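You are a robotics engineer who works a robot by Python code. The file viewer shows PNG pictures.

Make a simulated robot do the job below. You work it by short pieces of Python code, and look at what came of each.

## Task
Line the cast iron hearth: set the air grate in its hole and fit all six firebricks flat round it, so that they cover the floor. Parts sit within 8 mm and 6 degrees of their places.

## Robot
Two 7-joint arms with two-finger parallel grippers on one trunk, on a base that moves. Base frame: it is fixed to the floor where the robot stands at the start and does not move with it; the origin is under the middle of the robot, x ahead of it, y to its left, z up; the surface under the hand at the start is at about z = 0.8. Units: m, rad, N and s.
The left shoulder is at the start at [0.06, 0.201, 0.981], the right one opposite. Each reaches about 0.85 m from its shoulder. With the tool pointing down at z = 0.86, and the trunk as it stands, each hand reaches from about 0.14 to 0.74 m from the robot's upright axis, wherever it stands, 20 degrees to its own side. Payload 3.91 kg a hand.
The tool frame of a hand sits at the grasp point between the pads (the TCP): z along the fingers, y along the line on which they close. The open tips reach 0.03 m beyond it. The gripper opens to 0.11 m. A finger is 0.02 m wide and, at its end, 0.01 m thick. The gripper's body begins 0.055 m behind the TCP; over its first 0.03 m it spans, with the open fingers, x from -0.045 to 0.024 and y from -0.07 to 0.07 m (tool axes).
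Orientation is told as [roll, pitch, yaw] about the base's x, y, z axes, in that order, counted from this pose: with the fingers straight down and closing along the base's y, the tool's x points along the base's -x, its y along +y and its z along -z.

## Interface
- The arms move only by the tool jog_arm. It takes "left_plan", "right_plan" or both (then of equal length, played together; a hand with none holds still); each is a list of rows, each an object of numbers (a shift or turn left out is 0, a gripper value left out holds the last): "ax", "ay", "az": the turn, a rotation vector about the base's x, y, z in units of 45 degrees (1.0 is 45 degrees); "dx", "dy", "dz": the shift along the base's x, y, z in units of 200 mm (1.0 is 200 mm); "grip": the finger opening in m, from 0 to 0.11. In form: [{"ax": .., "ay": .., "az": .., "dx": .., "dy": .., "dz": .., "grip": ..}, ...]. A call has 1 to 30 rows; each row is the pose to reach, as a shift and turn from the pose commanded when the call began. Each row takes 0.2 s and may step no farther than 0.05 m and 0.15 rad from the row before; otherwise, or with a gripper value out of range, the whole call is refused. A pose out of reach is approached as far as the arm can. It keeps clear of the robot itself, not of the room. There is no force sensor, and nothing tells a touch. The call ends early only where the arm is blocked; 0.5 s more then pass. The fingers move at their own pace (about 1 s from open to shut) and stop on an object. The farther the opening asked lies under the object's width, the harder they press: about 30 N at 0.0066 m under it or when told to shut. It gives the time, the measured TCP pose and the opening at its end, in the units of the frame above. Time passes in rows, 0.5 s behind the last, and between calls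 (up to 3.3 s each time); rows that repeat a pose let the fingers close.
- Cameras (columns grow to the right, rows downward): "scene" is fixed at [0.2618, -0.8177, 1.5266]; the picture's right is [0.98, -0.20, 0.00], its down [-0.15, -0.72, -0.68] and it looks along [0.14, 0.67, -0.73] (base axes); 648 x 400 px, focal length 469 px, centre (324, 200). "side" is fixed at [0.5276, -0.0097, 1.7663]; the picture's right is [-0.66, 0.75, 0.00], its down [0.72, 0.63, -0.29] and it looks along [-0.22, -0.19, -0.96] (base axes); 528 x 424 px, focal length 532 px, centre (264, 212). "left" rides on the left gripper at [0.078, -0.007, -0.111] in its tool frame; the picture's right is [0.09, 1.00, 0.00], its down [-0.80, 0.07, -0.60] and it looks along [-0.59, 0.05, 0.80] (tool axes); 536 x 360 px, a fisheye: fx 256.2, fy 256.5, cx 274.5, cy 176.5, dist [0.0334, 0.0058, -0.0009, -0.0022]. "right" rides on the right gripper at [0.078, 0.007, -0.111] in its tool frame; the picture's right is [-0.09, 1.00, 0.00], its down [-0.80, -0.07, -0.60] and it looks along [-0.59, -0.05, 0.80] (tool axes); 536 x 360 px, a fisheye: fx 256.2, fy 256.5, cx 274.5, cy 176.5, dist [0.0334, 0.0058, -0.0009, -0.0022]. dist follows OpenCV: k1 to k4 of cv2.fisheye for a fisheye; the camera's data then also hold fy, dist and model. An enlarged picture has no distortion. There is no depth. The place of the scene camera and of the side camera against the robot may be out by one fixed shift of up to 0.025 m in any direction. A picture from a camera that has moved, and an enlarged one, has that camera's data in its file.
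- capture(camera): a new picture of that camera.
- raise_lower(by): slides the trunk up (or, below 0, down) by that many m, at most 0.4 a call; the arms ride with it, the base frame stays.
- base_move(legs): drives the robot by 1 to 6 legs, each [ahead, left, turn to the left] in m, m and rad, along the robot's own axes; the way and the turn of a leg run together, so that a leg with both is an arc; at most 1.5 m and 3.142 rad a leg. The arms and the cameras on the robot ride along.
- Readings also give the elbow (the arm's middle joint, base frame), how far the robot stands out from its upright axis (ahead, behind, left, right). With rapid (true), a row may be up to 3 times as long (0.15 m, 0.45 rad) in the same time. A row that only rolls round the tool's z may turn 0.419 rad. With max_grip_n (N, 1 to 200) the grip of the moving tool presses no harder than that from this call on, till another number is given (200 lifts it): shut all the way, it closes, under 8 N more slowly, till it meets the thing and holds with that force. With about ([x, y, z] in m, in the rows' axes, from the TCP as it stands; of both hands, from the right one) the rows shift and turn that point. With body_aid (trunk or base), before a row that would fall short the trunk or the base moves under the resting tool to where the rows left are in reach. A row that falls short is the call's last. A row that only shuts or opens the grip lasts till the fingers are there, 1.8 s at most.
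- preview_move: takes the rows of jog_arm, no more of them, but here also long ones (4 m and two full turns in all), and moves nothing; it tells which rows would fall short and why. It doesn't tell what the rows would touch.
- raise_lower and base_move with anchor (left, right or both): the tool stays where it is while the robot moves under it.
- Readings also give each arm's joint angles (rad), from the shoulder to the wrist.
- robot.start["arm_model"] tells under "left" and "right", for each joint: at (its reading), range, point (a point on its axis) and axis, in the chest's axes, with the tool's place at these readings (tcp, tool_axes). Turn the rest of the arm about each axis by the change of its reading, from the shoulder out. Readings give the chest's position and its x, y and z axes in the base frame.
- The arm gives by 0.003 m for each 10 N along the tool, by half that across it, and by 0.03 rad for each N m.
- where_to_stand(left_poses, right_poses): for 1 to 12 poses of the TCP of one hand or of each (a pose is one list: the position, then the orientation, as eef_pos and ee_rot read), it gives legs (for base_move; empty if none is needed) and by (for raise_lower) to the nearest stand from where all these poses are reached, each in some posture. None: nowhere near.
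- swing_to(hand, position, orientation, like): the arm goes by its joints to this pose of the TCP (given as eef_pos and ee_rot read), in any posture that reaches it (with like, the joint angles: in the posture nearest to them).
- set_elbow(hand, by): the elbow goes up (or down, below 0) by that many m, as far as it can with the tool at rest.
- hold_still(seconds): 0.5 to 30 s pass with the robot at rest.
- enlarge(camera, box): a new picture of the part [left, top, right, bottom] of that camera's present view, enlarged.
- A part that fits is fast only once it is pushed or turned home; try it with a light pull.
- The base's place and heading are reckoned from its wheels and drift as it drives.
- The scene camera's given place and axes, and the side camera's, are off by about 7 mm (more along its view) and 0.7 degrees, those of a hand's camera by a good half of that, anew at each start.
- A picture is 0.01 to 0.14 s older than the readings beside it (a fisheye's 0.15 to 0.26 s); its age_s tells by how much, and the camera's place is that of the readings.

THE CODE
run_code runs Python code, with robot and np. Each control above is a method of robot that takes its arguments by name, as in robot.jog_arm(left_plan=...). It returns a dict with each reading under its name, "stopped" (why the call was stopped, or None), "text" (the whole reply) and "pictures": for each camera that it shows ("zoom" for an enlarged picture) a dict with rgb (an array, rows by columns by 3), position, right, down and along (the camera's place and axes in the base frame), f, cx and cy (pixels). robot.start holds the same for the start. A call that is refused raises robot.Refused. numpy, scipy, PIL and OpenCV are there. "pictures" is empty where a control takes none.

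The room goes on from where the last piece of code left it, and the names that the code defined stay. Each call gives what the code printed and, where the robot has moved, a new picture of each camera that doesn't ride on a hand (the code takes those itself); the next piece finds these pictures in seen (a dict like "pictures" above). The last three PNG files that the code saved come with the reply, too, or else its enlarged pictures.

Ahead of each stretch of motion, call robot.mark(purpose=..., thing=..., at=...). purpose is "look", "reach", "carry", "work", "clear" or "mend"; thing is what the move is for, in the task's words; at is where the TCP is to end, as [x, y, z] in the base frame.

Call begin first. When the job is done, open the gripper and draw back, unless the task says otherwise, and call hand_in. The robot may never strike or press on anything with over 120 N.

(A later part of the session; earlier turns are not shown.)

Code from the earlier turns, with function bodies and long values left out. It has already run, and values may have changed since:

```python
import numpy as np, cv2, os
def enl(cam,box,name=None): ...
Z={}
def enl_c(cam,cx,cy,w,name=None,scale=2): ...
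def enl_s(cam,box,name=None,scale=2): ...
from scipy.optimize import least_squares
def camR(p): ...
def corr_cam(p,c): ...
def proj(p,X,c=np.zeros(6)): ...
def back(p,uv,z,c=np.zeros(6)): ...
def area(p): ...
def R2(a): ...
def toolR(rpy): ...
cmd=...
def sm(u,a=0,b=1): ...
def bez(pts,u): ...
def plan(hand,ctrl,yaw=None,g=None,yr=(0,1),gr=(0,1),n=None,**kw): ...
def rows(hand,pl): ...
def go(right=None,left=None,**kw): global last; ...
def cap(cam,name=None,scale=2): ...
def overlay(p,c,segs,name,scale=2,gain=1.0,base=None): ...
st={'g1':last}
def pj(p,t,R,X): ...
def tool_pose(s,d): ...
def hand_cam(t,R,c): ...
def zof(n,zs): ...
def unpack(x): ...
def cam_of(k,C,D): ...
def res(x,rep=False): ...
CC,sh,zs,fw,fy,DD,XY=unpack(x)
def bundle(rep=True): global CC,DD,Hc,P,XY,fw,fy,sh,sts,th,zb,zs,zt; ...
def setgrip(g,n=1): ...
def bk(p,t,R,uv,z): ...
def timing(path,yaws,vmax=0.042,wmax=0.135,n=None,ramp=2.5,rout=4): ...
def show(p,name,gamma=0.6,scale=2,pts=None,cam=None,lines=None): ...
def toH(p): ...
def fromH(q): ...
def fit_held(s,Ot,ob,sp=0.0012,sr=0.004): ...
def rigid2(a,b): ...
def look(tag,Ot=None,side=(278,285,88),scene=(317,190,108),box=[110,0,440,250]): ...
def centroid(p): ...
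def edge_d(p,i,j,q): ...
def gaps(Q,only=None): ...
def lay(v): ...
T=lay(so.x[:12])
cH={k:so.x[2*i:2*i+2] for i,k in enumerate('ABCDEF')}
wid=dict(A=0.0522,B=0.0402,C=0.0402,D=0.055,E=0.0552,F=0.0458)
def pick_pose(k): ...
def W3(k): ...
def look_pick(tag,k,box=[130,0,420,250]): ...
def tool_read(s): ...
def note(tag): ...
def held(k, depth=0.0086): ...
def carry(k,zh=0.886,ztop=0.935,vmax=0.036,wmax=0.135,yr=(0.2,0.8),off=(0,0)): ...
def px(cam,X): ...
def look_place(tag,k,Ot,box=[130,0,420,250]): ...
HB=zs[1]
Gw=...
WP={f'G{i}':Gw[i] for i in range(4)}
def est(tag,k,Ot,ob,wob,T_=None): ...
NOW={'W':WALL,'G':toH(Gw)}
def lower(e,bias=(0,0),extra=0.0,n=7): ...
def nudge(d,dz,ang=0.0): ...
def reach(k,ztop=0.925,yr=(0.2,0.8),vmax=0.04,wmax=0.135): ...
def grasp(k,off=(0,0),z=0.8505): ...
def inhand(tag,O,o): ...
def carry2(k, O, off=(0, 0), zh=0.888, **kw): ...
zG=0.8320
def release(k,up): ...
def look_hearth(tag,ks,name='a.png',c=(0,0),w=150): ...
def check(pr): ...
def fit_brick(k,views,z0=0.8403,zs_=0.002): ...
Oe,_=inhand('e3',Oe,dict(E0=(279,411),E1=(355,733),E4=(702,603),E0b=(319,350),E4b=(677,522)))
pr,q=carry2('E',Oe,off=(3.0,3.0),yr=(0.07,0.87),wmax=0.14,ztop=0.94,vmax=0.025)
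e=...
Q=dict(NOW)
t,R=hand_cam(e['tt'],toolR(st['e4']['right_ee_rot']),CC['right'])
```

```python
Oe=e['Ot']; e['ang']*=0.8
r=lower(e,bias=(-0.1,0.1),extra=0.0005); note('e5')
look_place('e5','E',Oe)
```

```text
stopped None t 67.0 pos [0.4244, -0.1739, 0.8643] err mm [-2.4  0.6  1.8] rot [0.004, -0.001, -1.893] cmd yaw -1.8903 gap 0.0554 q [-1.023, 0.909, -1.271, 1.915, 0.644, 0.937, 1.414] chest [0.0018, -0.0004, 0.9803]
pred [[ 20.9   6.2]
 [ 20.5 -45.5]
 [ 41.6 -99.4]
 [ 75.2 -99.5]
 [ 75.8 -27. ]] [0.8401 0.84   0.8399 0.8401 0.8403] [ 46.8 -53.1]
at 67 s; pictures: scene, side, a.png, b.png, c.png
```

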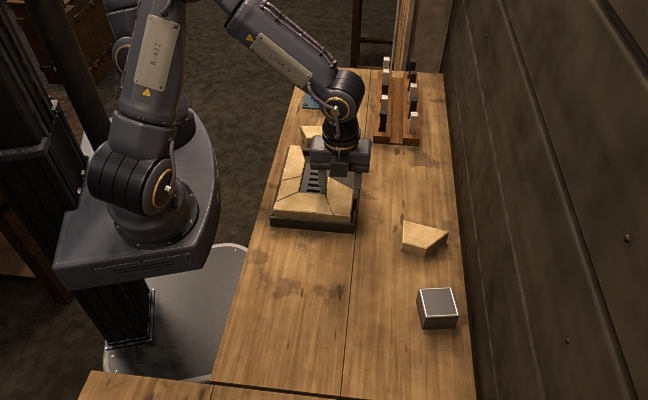

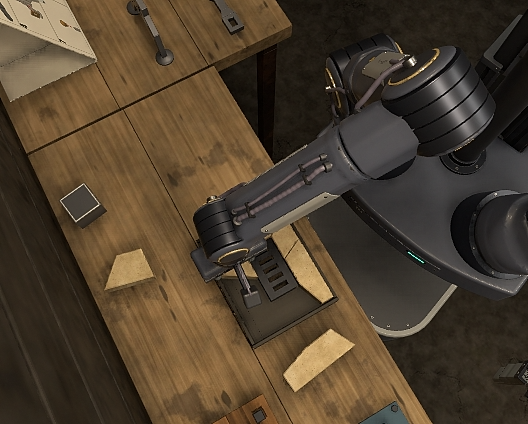

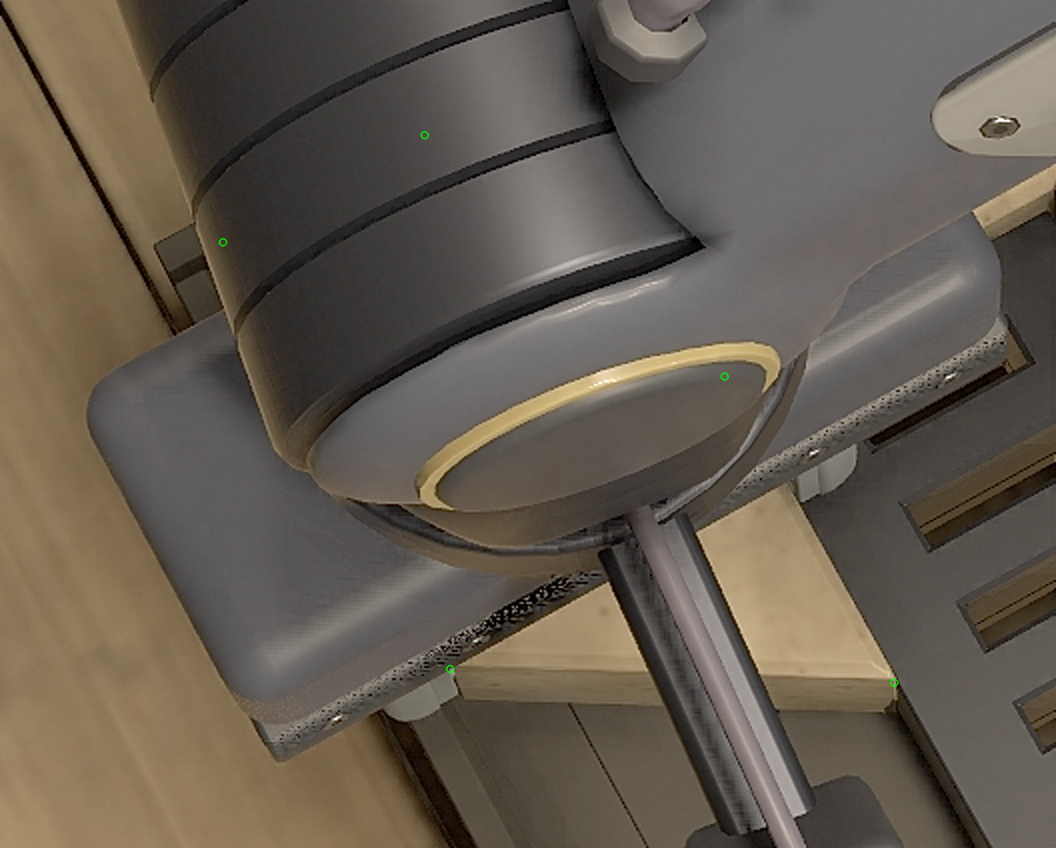

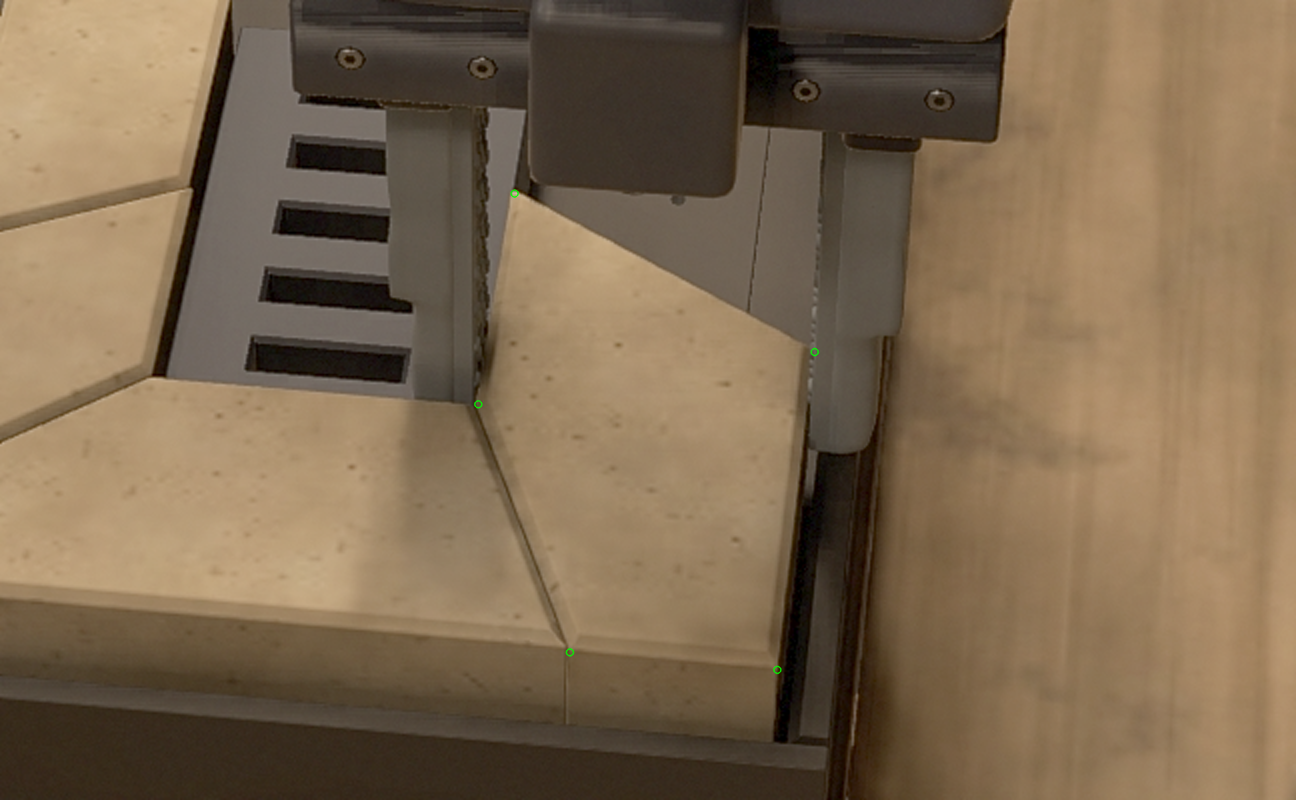

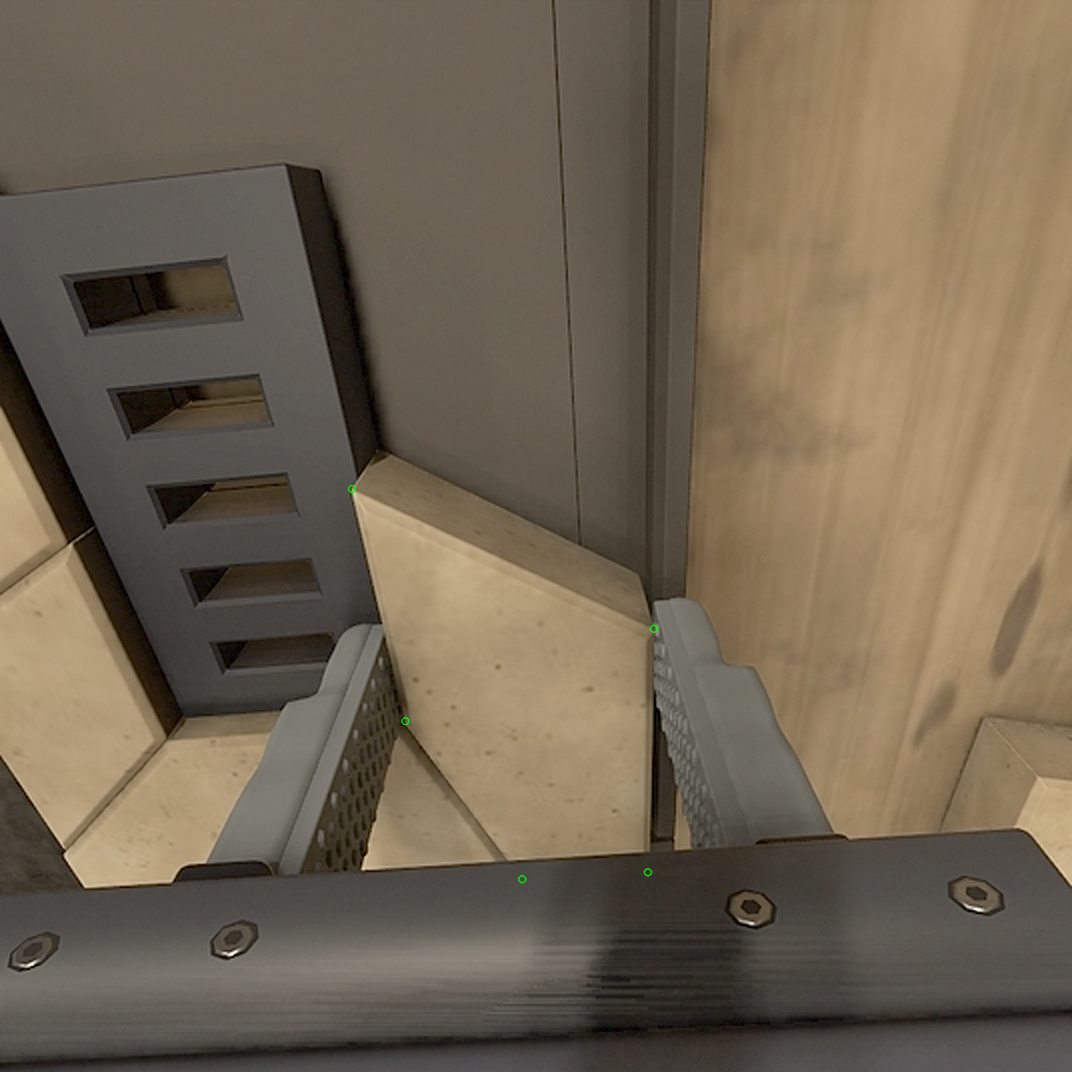

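```python
e=est('e5','E',Oe,{'side':dict(E0=(897,680)),'scene':dict(E0=(513,190),E1=(477,401),E2=(569,649),E3=(777,666)),'right':dict(E0=(352,492),E4=(653,630),E4b=(639,574))},dict(G2=(286,164)))
print(e['d'],e['drop'],e['tipgap'])
assert e['drop']<0.0015
c=cmd['right']; p0=c['p']+[0.0004,0,0.0005]
robot.mark(purpose='clear',thing='firebrick',at=[float(p0[0]),float(p0[1]),0.90])
r=go(right=[(p0,c['yaw'],0.0),(p0,c['yaw'],wid['E']+0.010)])
pr,pw=reach('D',yr=(0.16,0.86),vmax=0.035)
check(pr)
robot.mark(purpose='reach',thing='firebrick',at=[float(pw[0]),float(pw[1]),0.851])
r=go(right=pr); note('d1')
look_pick('d1','D')
look_hearth('d1','ABCE',c=(15,-10),w=150)
```

```text
tool d [-0.4 -0.2  0.2 -0.8  0.4  3.2] in hand [ 0.2  0.  -0.7  0.1  1.2  0.5]
res [-1. -1. -1.  0. -0.  0.  0. -0. -0.  0. -1. -3.  2. -0.  0.  0. -1.  2.]
tool-cmd mm [-1.6  0.1  1.2] tip z 0.8336 bottom z [0.8137 0.8135 0.8134 0.8136 0.8138]
need turn deg 0.34 shift in hearth mm [ 0.6  -0.15]
{'A01-E': [0.1, 0.4], 'E34-W': [2.2, 1.8], 'E23-W': [1.4, 1.4], 'E01-G': [0.7, 0.0]}
[ 0.00052502 -0.00033635] 0.0006996411882275178 0.0016377611596321007
stopped None t 67.7 pos [0.4239, -0.1743, 0.8645] err mm [-3.3  0.2  1.5] rot [0.002, -0.001, -1.892] cmd yaw -1.8903 gap 0.0653 q [-1.021, 0.909, -1.271, 1.913, 0.642, 0.939, 1.414] chest [0.0014, -0.0003, 0.9803]
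16 max step [0.022 0.125]
[ 0.427 -0.174  0.867] -108.3 0.065
[ 0.428 -0.175  0.888] -108.3 0.065
[ 0.434 -0.182  0.907] -104.4 0.065
[ 0.442 -0.19   0.916] -97.2 0.065
[ 0.523 -0.279  0.929] -54.2 0.075
[ 0.534 -0.291  0.925] -47.0 0.076
[ 0.542 -0.3    0.918] -39.9 0.077
[ 0.547 -0.305  0.91 ] -33.1 0.077
[ 0.55  -0.309  0.892] -31.9 0.077
[ 0.55  -0.309  0.882] -31.9 0.077
[ 0.55  -0.309  0.88 ] -31.9 0.077
stopped None t 71.4 pos [0.5484, -0.3081, 0.8805] err mm [-2.   0.9  0.5] rot [0.0, 0.002, -0.555] cmd yaw -0.5574 gap 0.0773 q [-0.372, 0.831, -0.895, 1.339, 0.314, 1.107, 0.133] chest [0.0009, -0.0009, 0.9807]
at 71 s; pictures: scene, side, b.png, c.png, a.png
```

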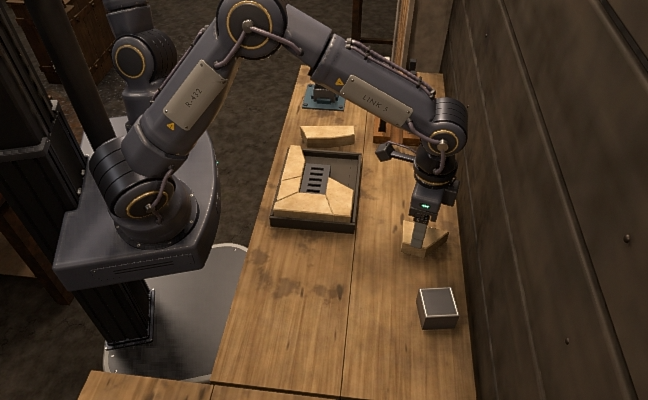

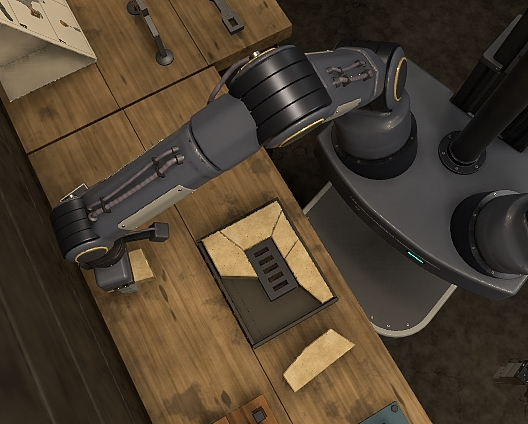

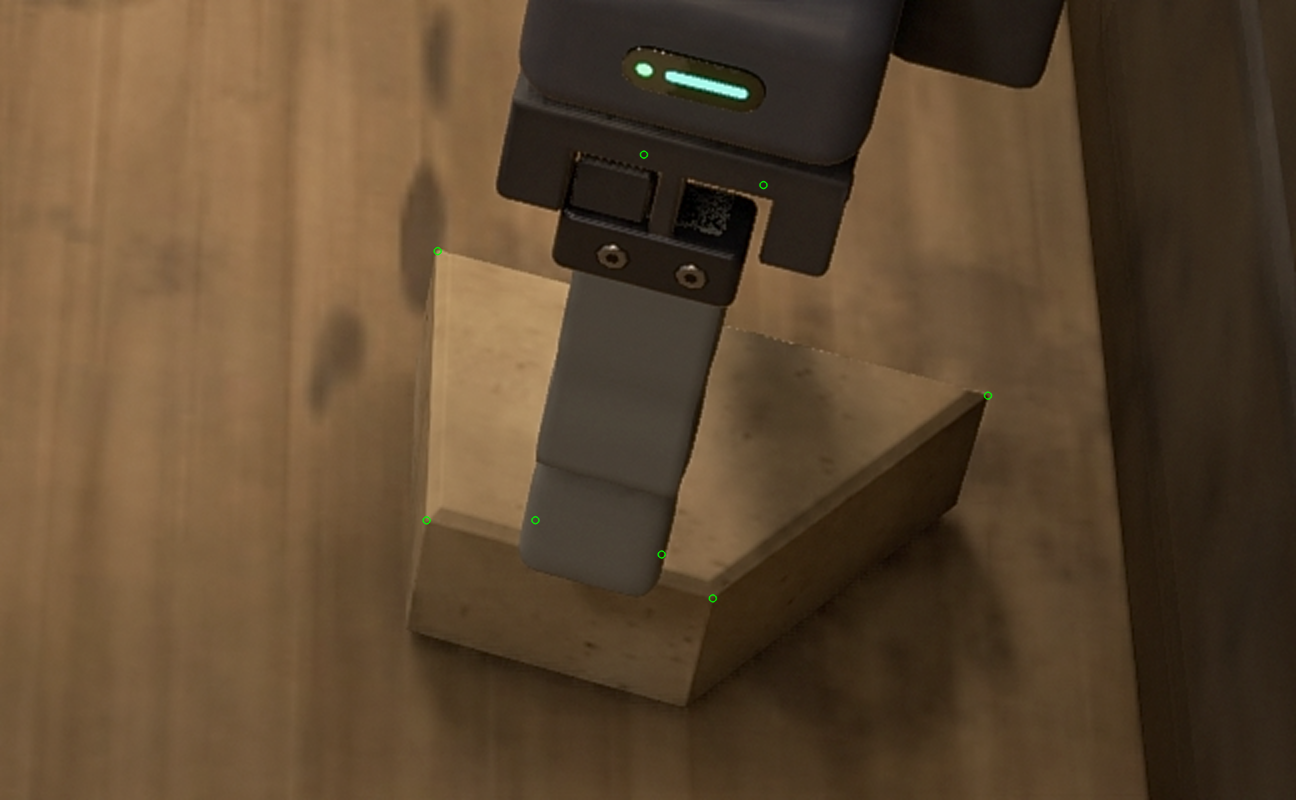

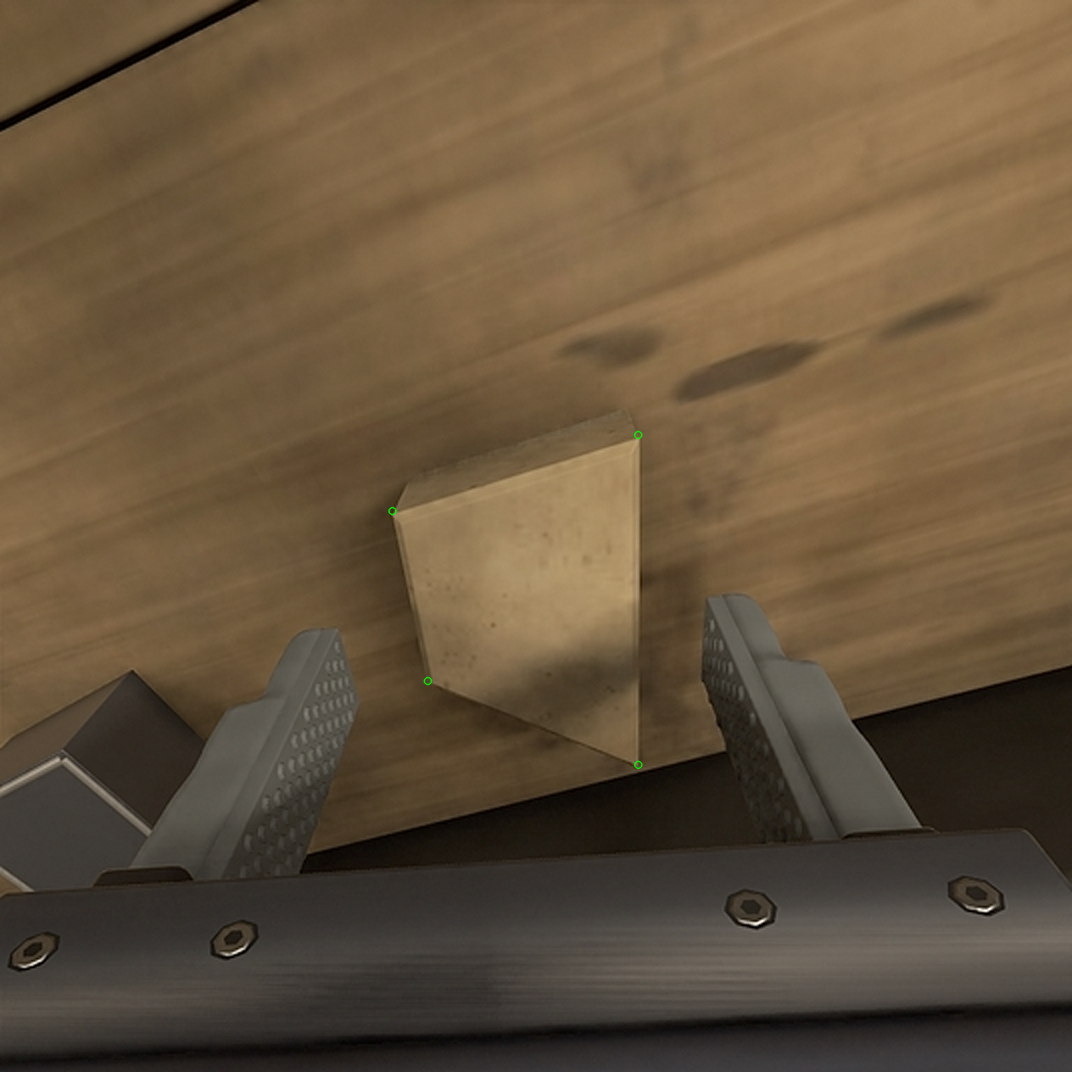

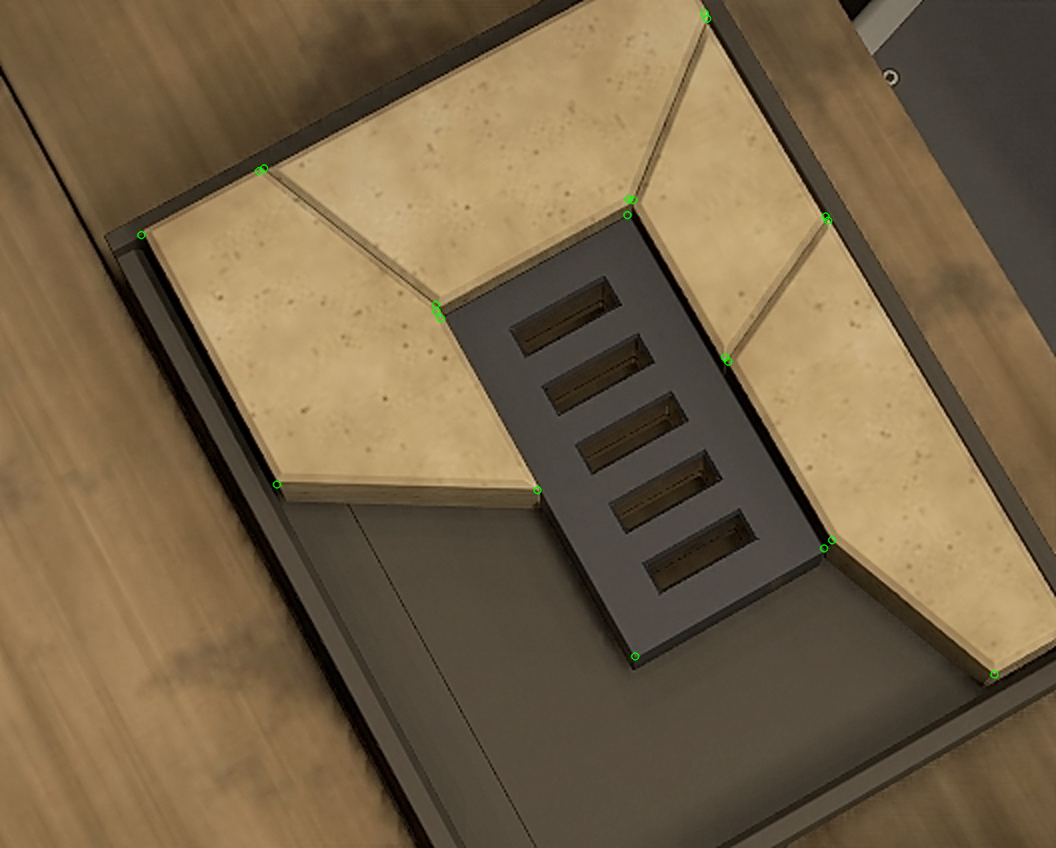

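```python
a=px('side',np.r_[fromH((20,45)),0.84]); Z['side_d1z']=enl_c('side',a[0],a[1],116)
show(Z['side_d1z'],'c.png',gamma=0.7)
Od=grasp('D',off=(0.001,-0.0003),z=0.8515)
```

```text
stopped None t 74.0 pos [0.5495, -0.3087, 0.8532] err mm [-1.9  0.6  1.7] rot [-0.003, 0.002, -0.554] cmd yaw -0.5574 gap 0.0553 q [-0.347, 0.883, -0.888, 1.356, 0.356, 1.049, 0.106] chest [0.001, 0.0011, 0.983]
at 74 s; pictures: scene, side, c.png, a.png
```

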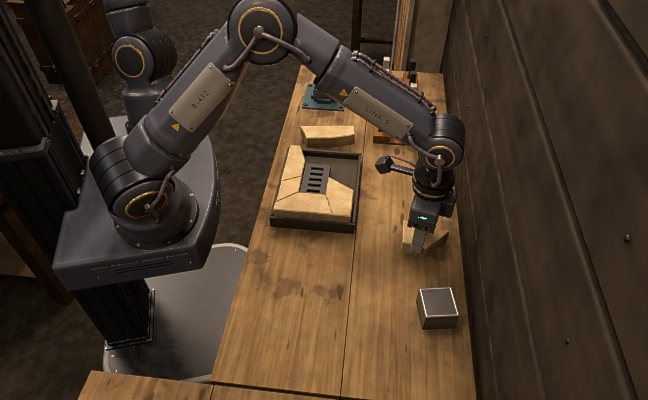

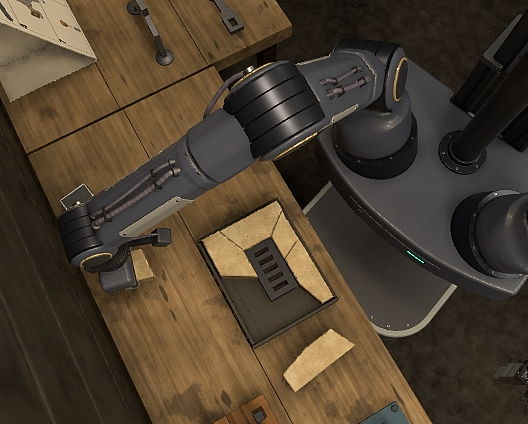

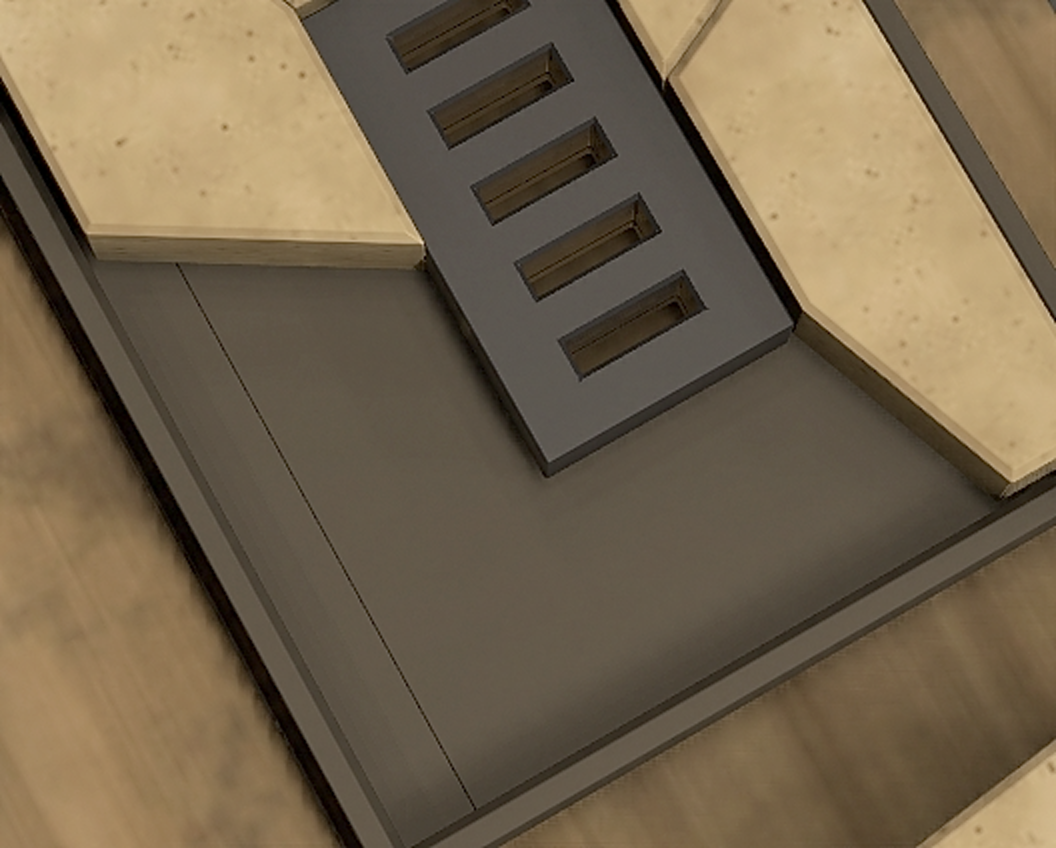

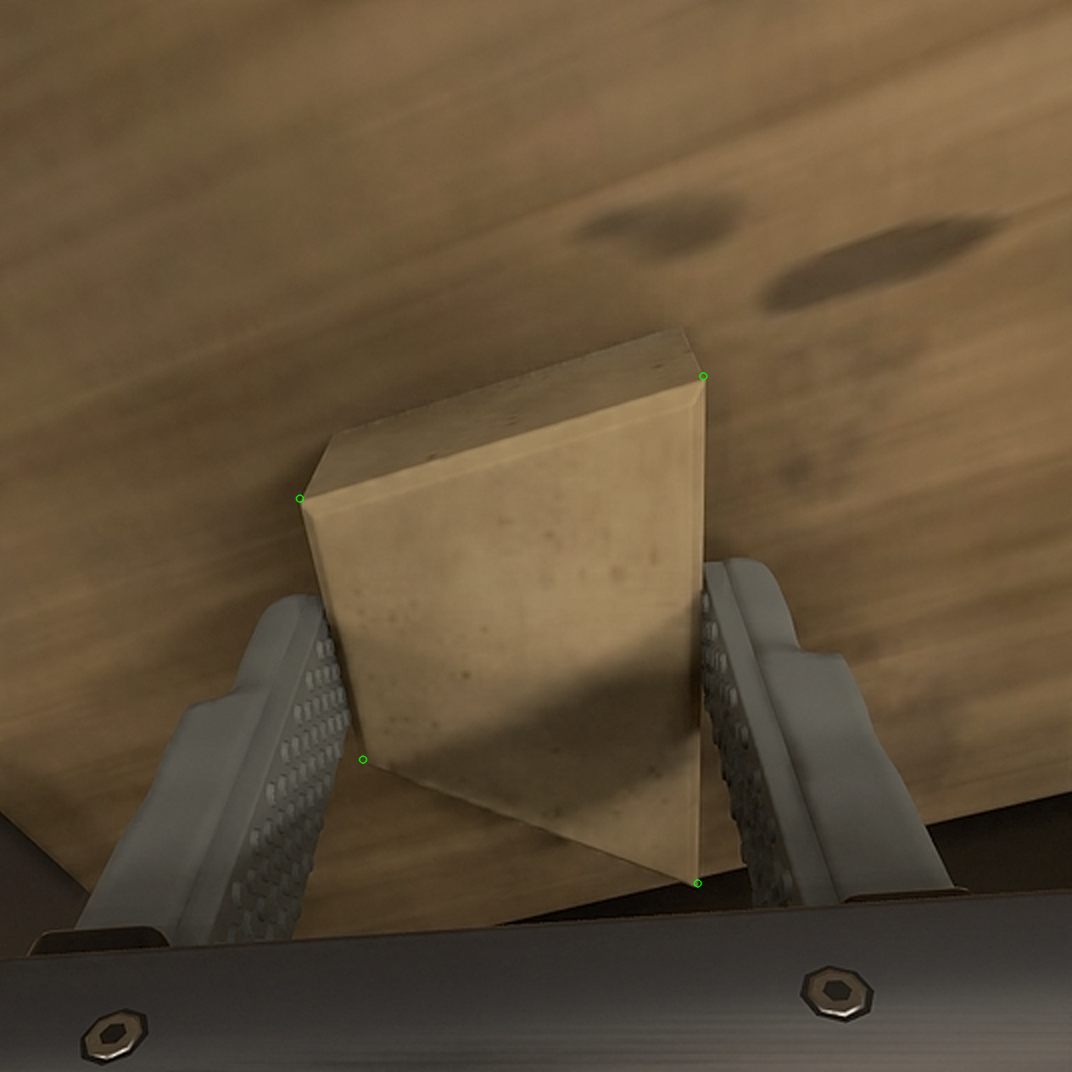

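```python
fit_brick('E',{'side_d1z':dict(E0=(425,245),E4=(89,236),E1=(300,17)),'side_d1':dict(E3=(144,234),E2=(263,171))},zs_=0.0001)
cam=corr_cam(Z['side_d1z'],CC['side'])
for i,uv in {2:(548,461),3:(794,323)}.items(): Gw[i]=bk(Z['side_d1z'],*cam,uv,zG); WP[f'G{i}']=Gw[i]
print(toH(Gw).round(1),[toH(bk(Z['side_d1z'],*cam,uv,0.8403)).round(1) for uv in [(803,313),(1011,484)]],NOW['B'].round(1))
Gn=toH(Gw); Gn[0,1]=Gn[3,1]-97.8; Gn[1,1]=Gn[2,1]-97.8; NOW['G']=Gn
for i in range(2): WP[f'G{i}']=np.r_[fromH(Gn[i]),zG]
Q=dict(NOW); Q['D']=T['D']; Q['F']=T['F']; print({a:b.round(1).tolist() for a,b in gaps(Q).items() if 'D' in a or 'F' in a})
Od,_=inhand('d3',Od,dict(D0=(301,501),D1=(363,761),D2=(698,885),D3=(705,378),D3b=(682,327),D0b=(334,433)))
pr,q=carry2('D',Od,off=(1.8,4.0),yr=(0.12,0.82),ztop=0.935,vmax=0.03)
check(pr)
robot.mark(purpose='carry',thing='firebrick',at=[float(q[0]),float(q[1]),0.864])
r=go(right=pr); note('d4')
look_place('d4','D',Od)
```

```text
E off mm [-0.9  0.4] deg -0.27 z 0.8403 res [ 1.  2.  0.  2. -4. -3.  2. -0.  1. -1.]
{'A01-E': [0.1, 0.3], 'E34-W': [2.4, 2.0], 'E23-W': [1.7, 1.7], 'E01-G': [0.5, -0.1]}
[[-33.9 -46. ]
 [ 20.3 -45.7]
 [ 19.6  51.9]
 [-34.4  52.2]] [array([-35.7,  52.3]), array([-53.3,  99.2])] [[-75.9 -18.3]
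 [-35.9   0.6]
 [-35.6  51.7]
 [-53.2  99.2]
 [-75.7  99. ]]
{'B23-F': [0.8, 1.0], 'F40-W': [1.6, 1.2], 'F34-W': [1.2, 1.2], 'F12-G': [0.9, 1.6], 'F23-D': [1.5, 1.1], 'D23-W': [1.4, 1.3], 'D01-G': [1.4, 1.2], 'D12-E': [1.3, 1.4]}
in hand [-0.3  0.1 -0.2  2.1] [ 0. -1.  1.  0.  0.  0.  0.  1. -1. -1. -0.  0.]
16 max step [0.028 0.133]
[ 0.551 -0.309  0.855] -31.9 0.0
[ 0.551 -0.309  0.874] -31.9 0.0
[ 0.549 -0.305  0.899] -34.6 0.0
[ 0.544 -0.296  0.914] -42.2 0.0
[ 0.475 -0.167  0.941] -88.0 0.0
[ 0.464 -0.147  0.937] -95.6 0.0
[ 0.456 -0.131  0.93 ] -103.2 0.0
[ 0.45  -0.12   0.918] -108.6 0.0
[ 0.448 -0.116  0.899] -108.6 0.0
[ 0.448 -0.115  0.89 ] -108.6 0.0
[ 0.448 -0.115  0.888] -108.6 0.0
stopped None t 77.6 pos [0.4459, -0.1139, 0.8897] err mm [-1.8  1.4  1.7] rot [0.004, -0.002, -1.894] cmd yaw -1.8957 gap 0.0553 q [-1.114, 0.974, -1.262, 1.78, 0.648, 1.063, 1.587] chest [0.0014, 0.0003, 0.9805]
pred [[ 21.9  56.5]
 [ 21.9  11.6]
 [ 76.8 -21.3]
 [ 76.9  67.9]] [0.8655 0.8655 0.8658 0.8657] [49.4 28.7]
at 78 s; pictures: scene, side, a.png, b.png, c.png
```

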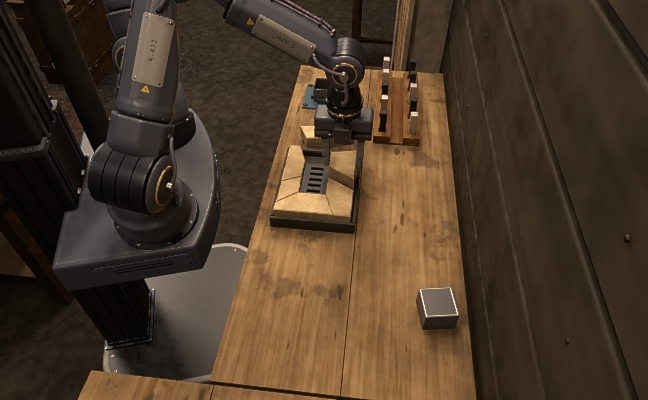

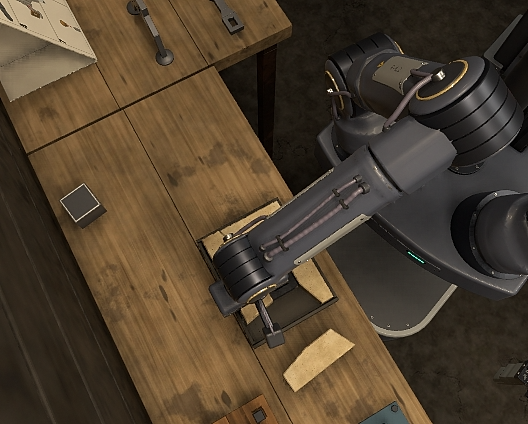

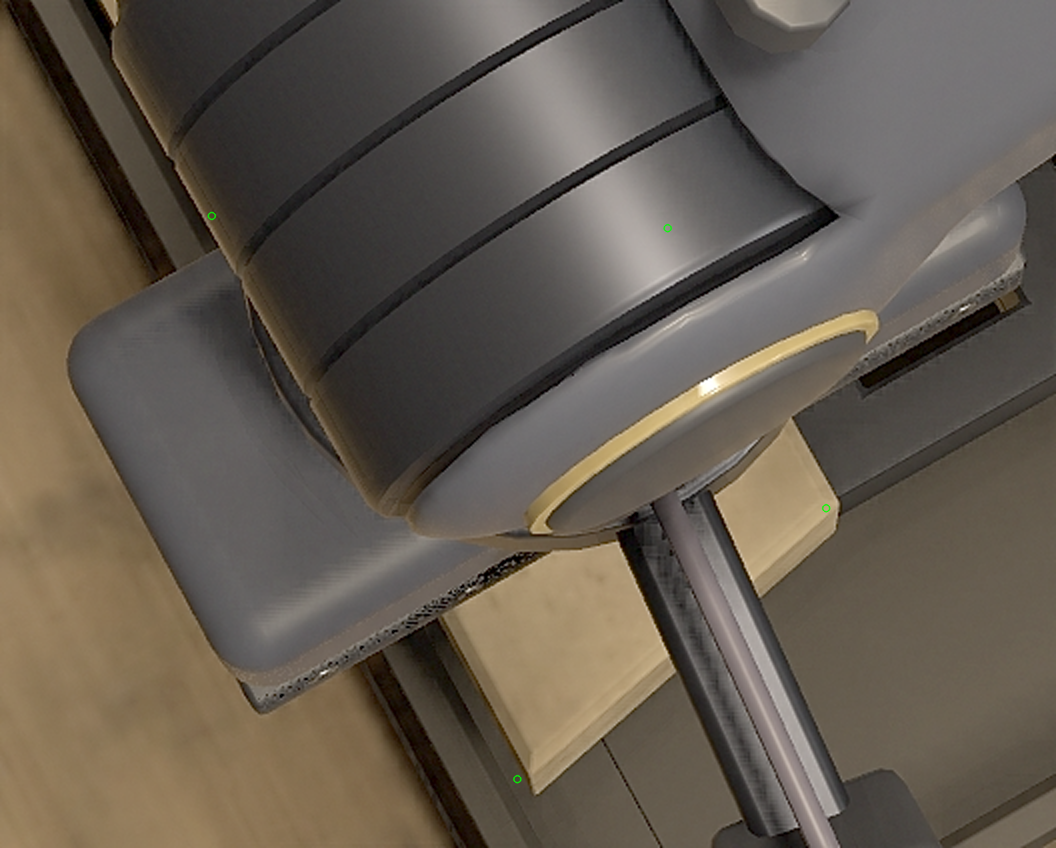

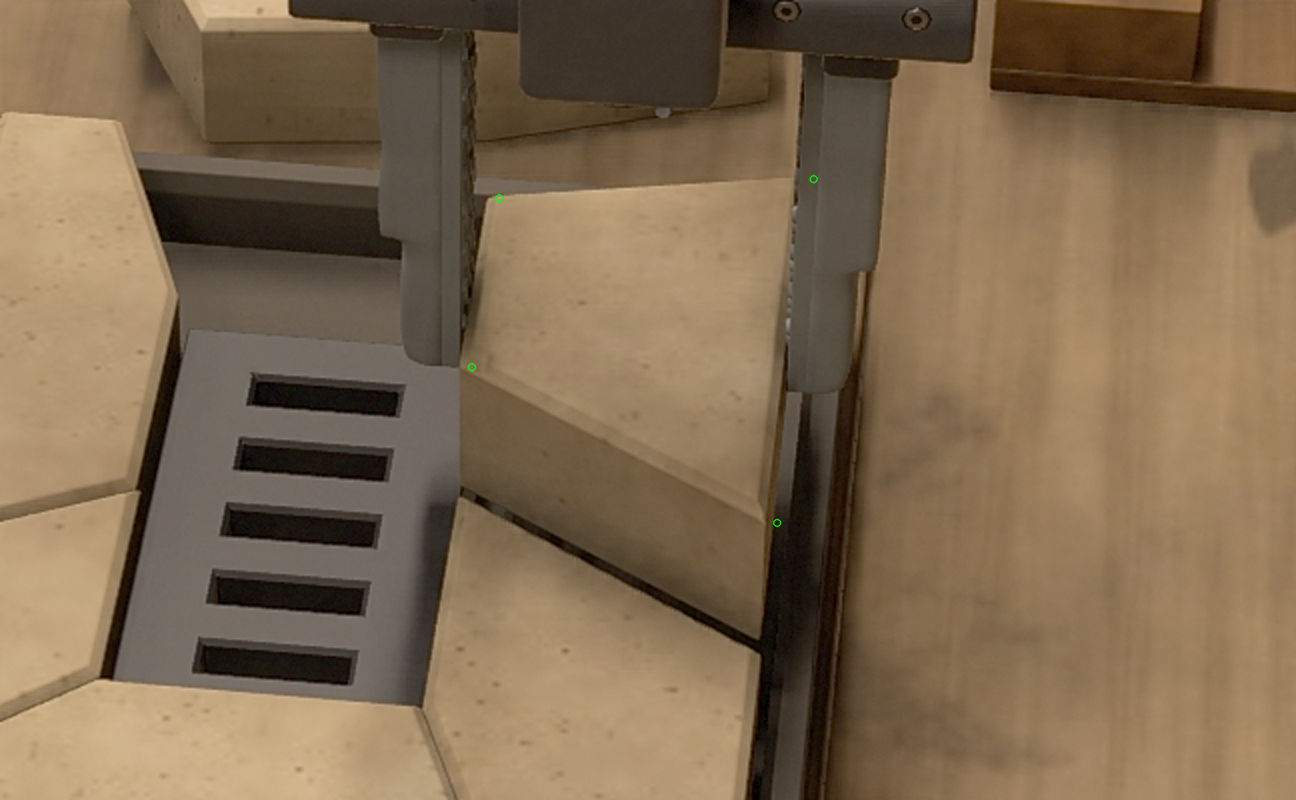

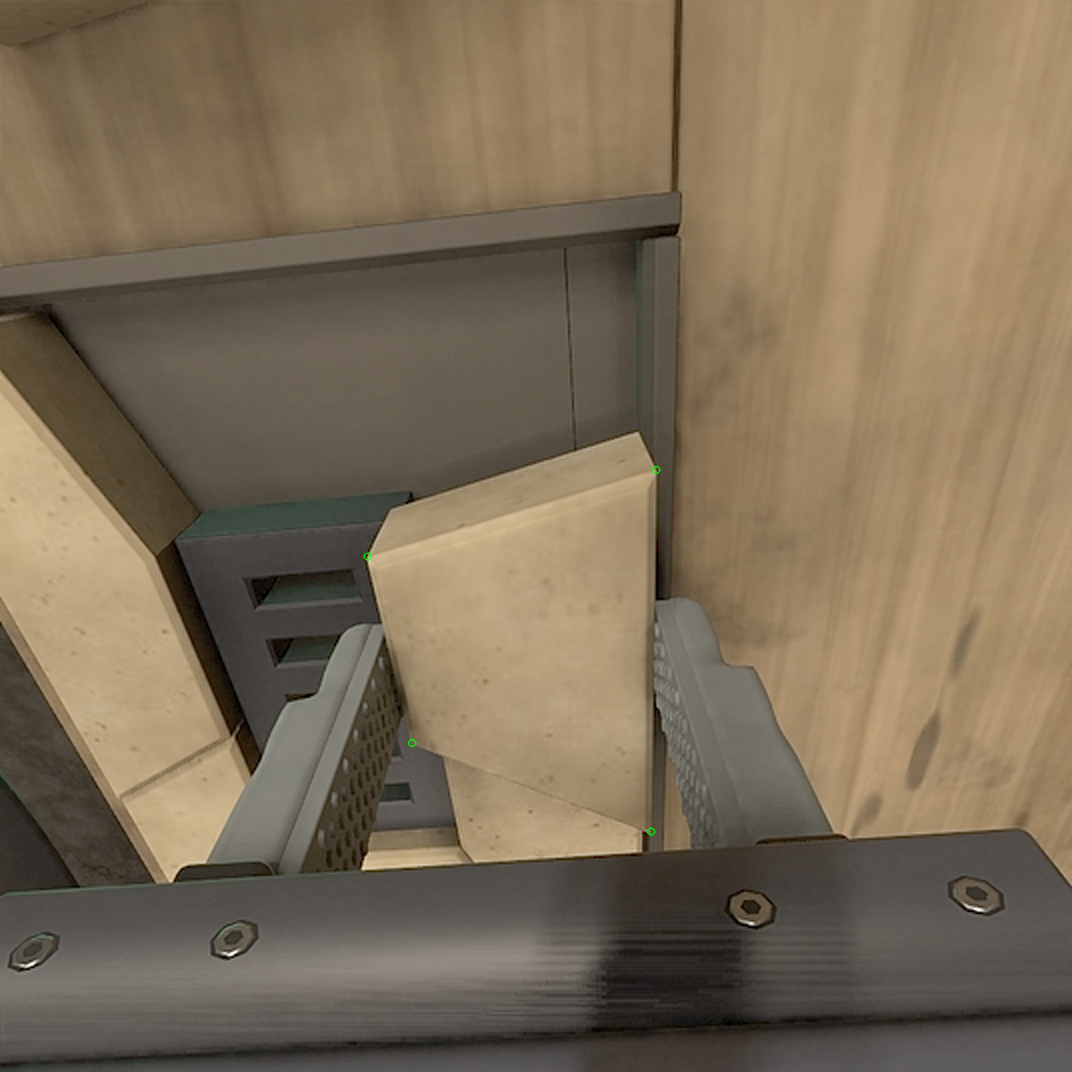

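```python
e=est('d4','D',Od,{'side':dict(D0=(839,502),D0b=(836,530),D3=(531,772),D3b=(537,796)),'scene':dict(D0=(487,198),D1=(460,366),D2=(765,522),D1b=(460,486),D2b=(760,642)),'right':dict(D0=(368,557),D1=(412,744),D2=(651,832),D3=(656,470),D3b=(638,432),D0b=(391,507))},dict(G3=(176,540),o2=(681,191)))
print(e['d'],e['drop'],e['tipgap'])
```

```text
tool d [-1.8  1.  -0.1  4.1 -0.   1.8] in hand [-0.2 -0.   0.3 -0.9  0.7  0.3]
res [ 1.  1.  0. -1.  1.  2.  0. -3.  1. -0.  1.  2.  0.  2.  0. -3. -1. -3.
  0. -0.  1. -1. -0. -1. -0.  1.  1.  0.  0.  2. -2.  0. -1. -1.]
tool-cmd mm [-2.6  1.7  0.7] tip z 0.8587 bottom z [0.8377 0.8376 0.8377 0.838 ]
need turn deg -0.06 shift in hearth mm [ 1.11 -4.67]
{'D23-W': [2.4, 2.4], 'D01-G': [0.3, 0.1], 'D12-E': [4.7, 4.8]}
[-0.00044554 -0.0047815 ] 0.024866792078902078 0.026745080176396097
at 78 s; pictures: none, as the robot has not moved
```

```python
Od=e['Ot']
r=lower(e,bias=(0.0,-0.4),extra=0.0006); note('d5')
look_place('d5','D',Od)
```

```text
stopped None t 79.2 pos [0.4464, -0.1202, 0.864] err mm [-0.7  0.3  1.5] rot [-0.003, -0.001, -1.893] cmd yaw -1.8968 gap 0.0553 q [-1.059, 0.995, -1.213, 1.803, 0.679, 1.0, 1.548] chest [0.0011, 0.0011, 0.9813]
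pred [[ 23.5  50.9]
 [ 23.5   6. ]
 [ 78.5 -26.9]
 [ 78.5  62.3]] [0.8398 0.8398 0.8397 0.8397] [51.  23.1]
at 79 s; pictures: scene, side, a.png, b.png, c.png
```

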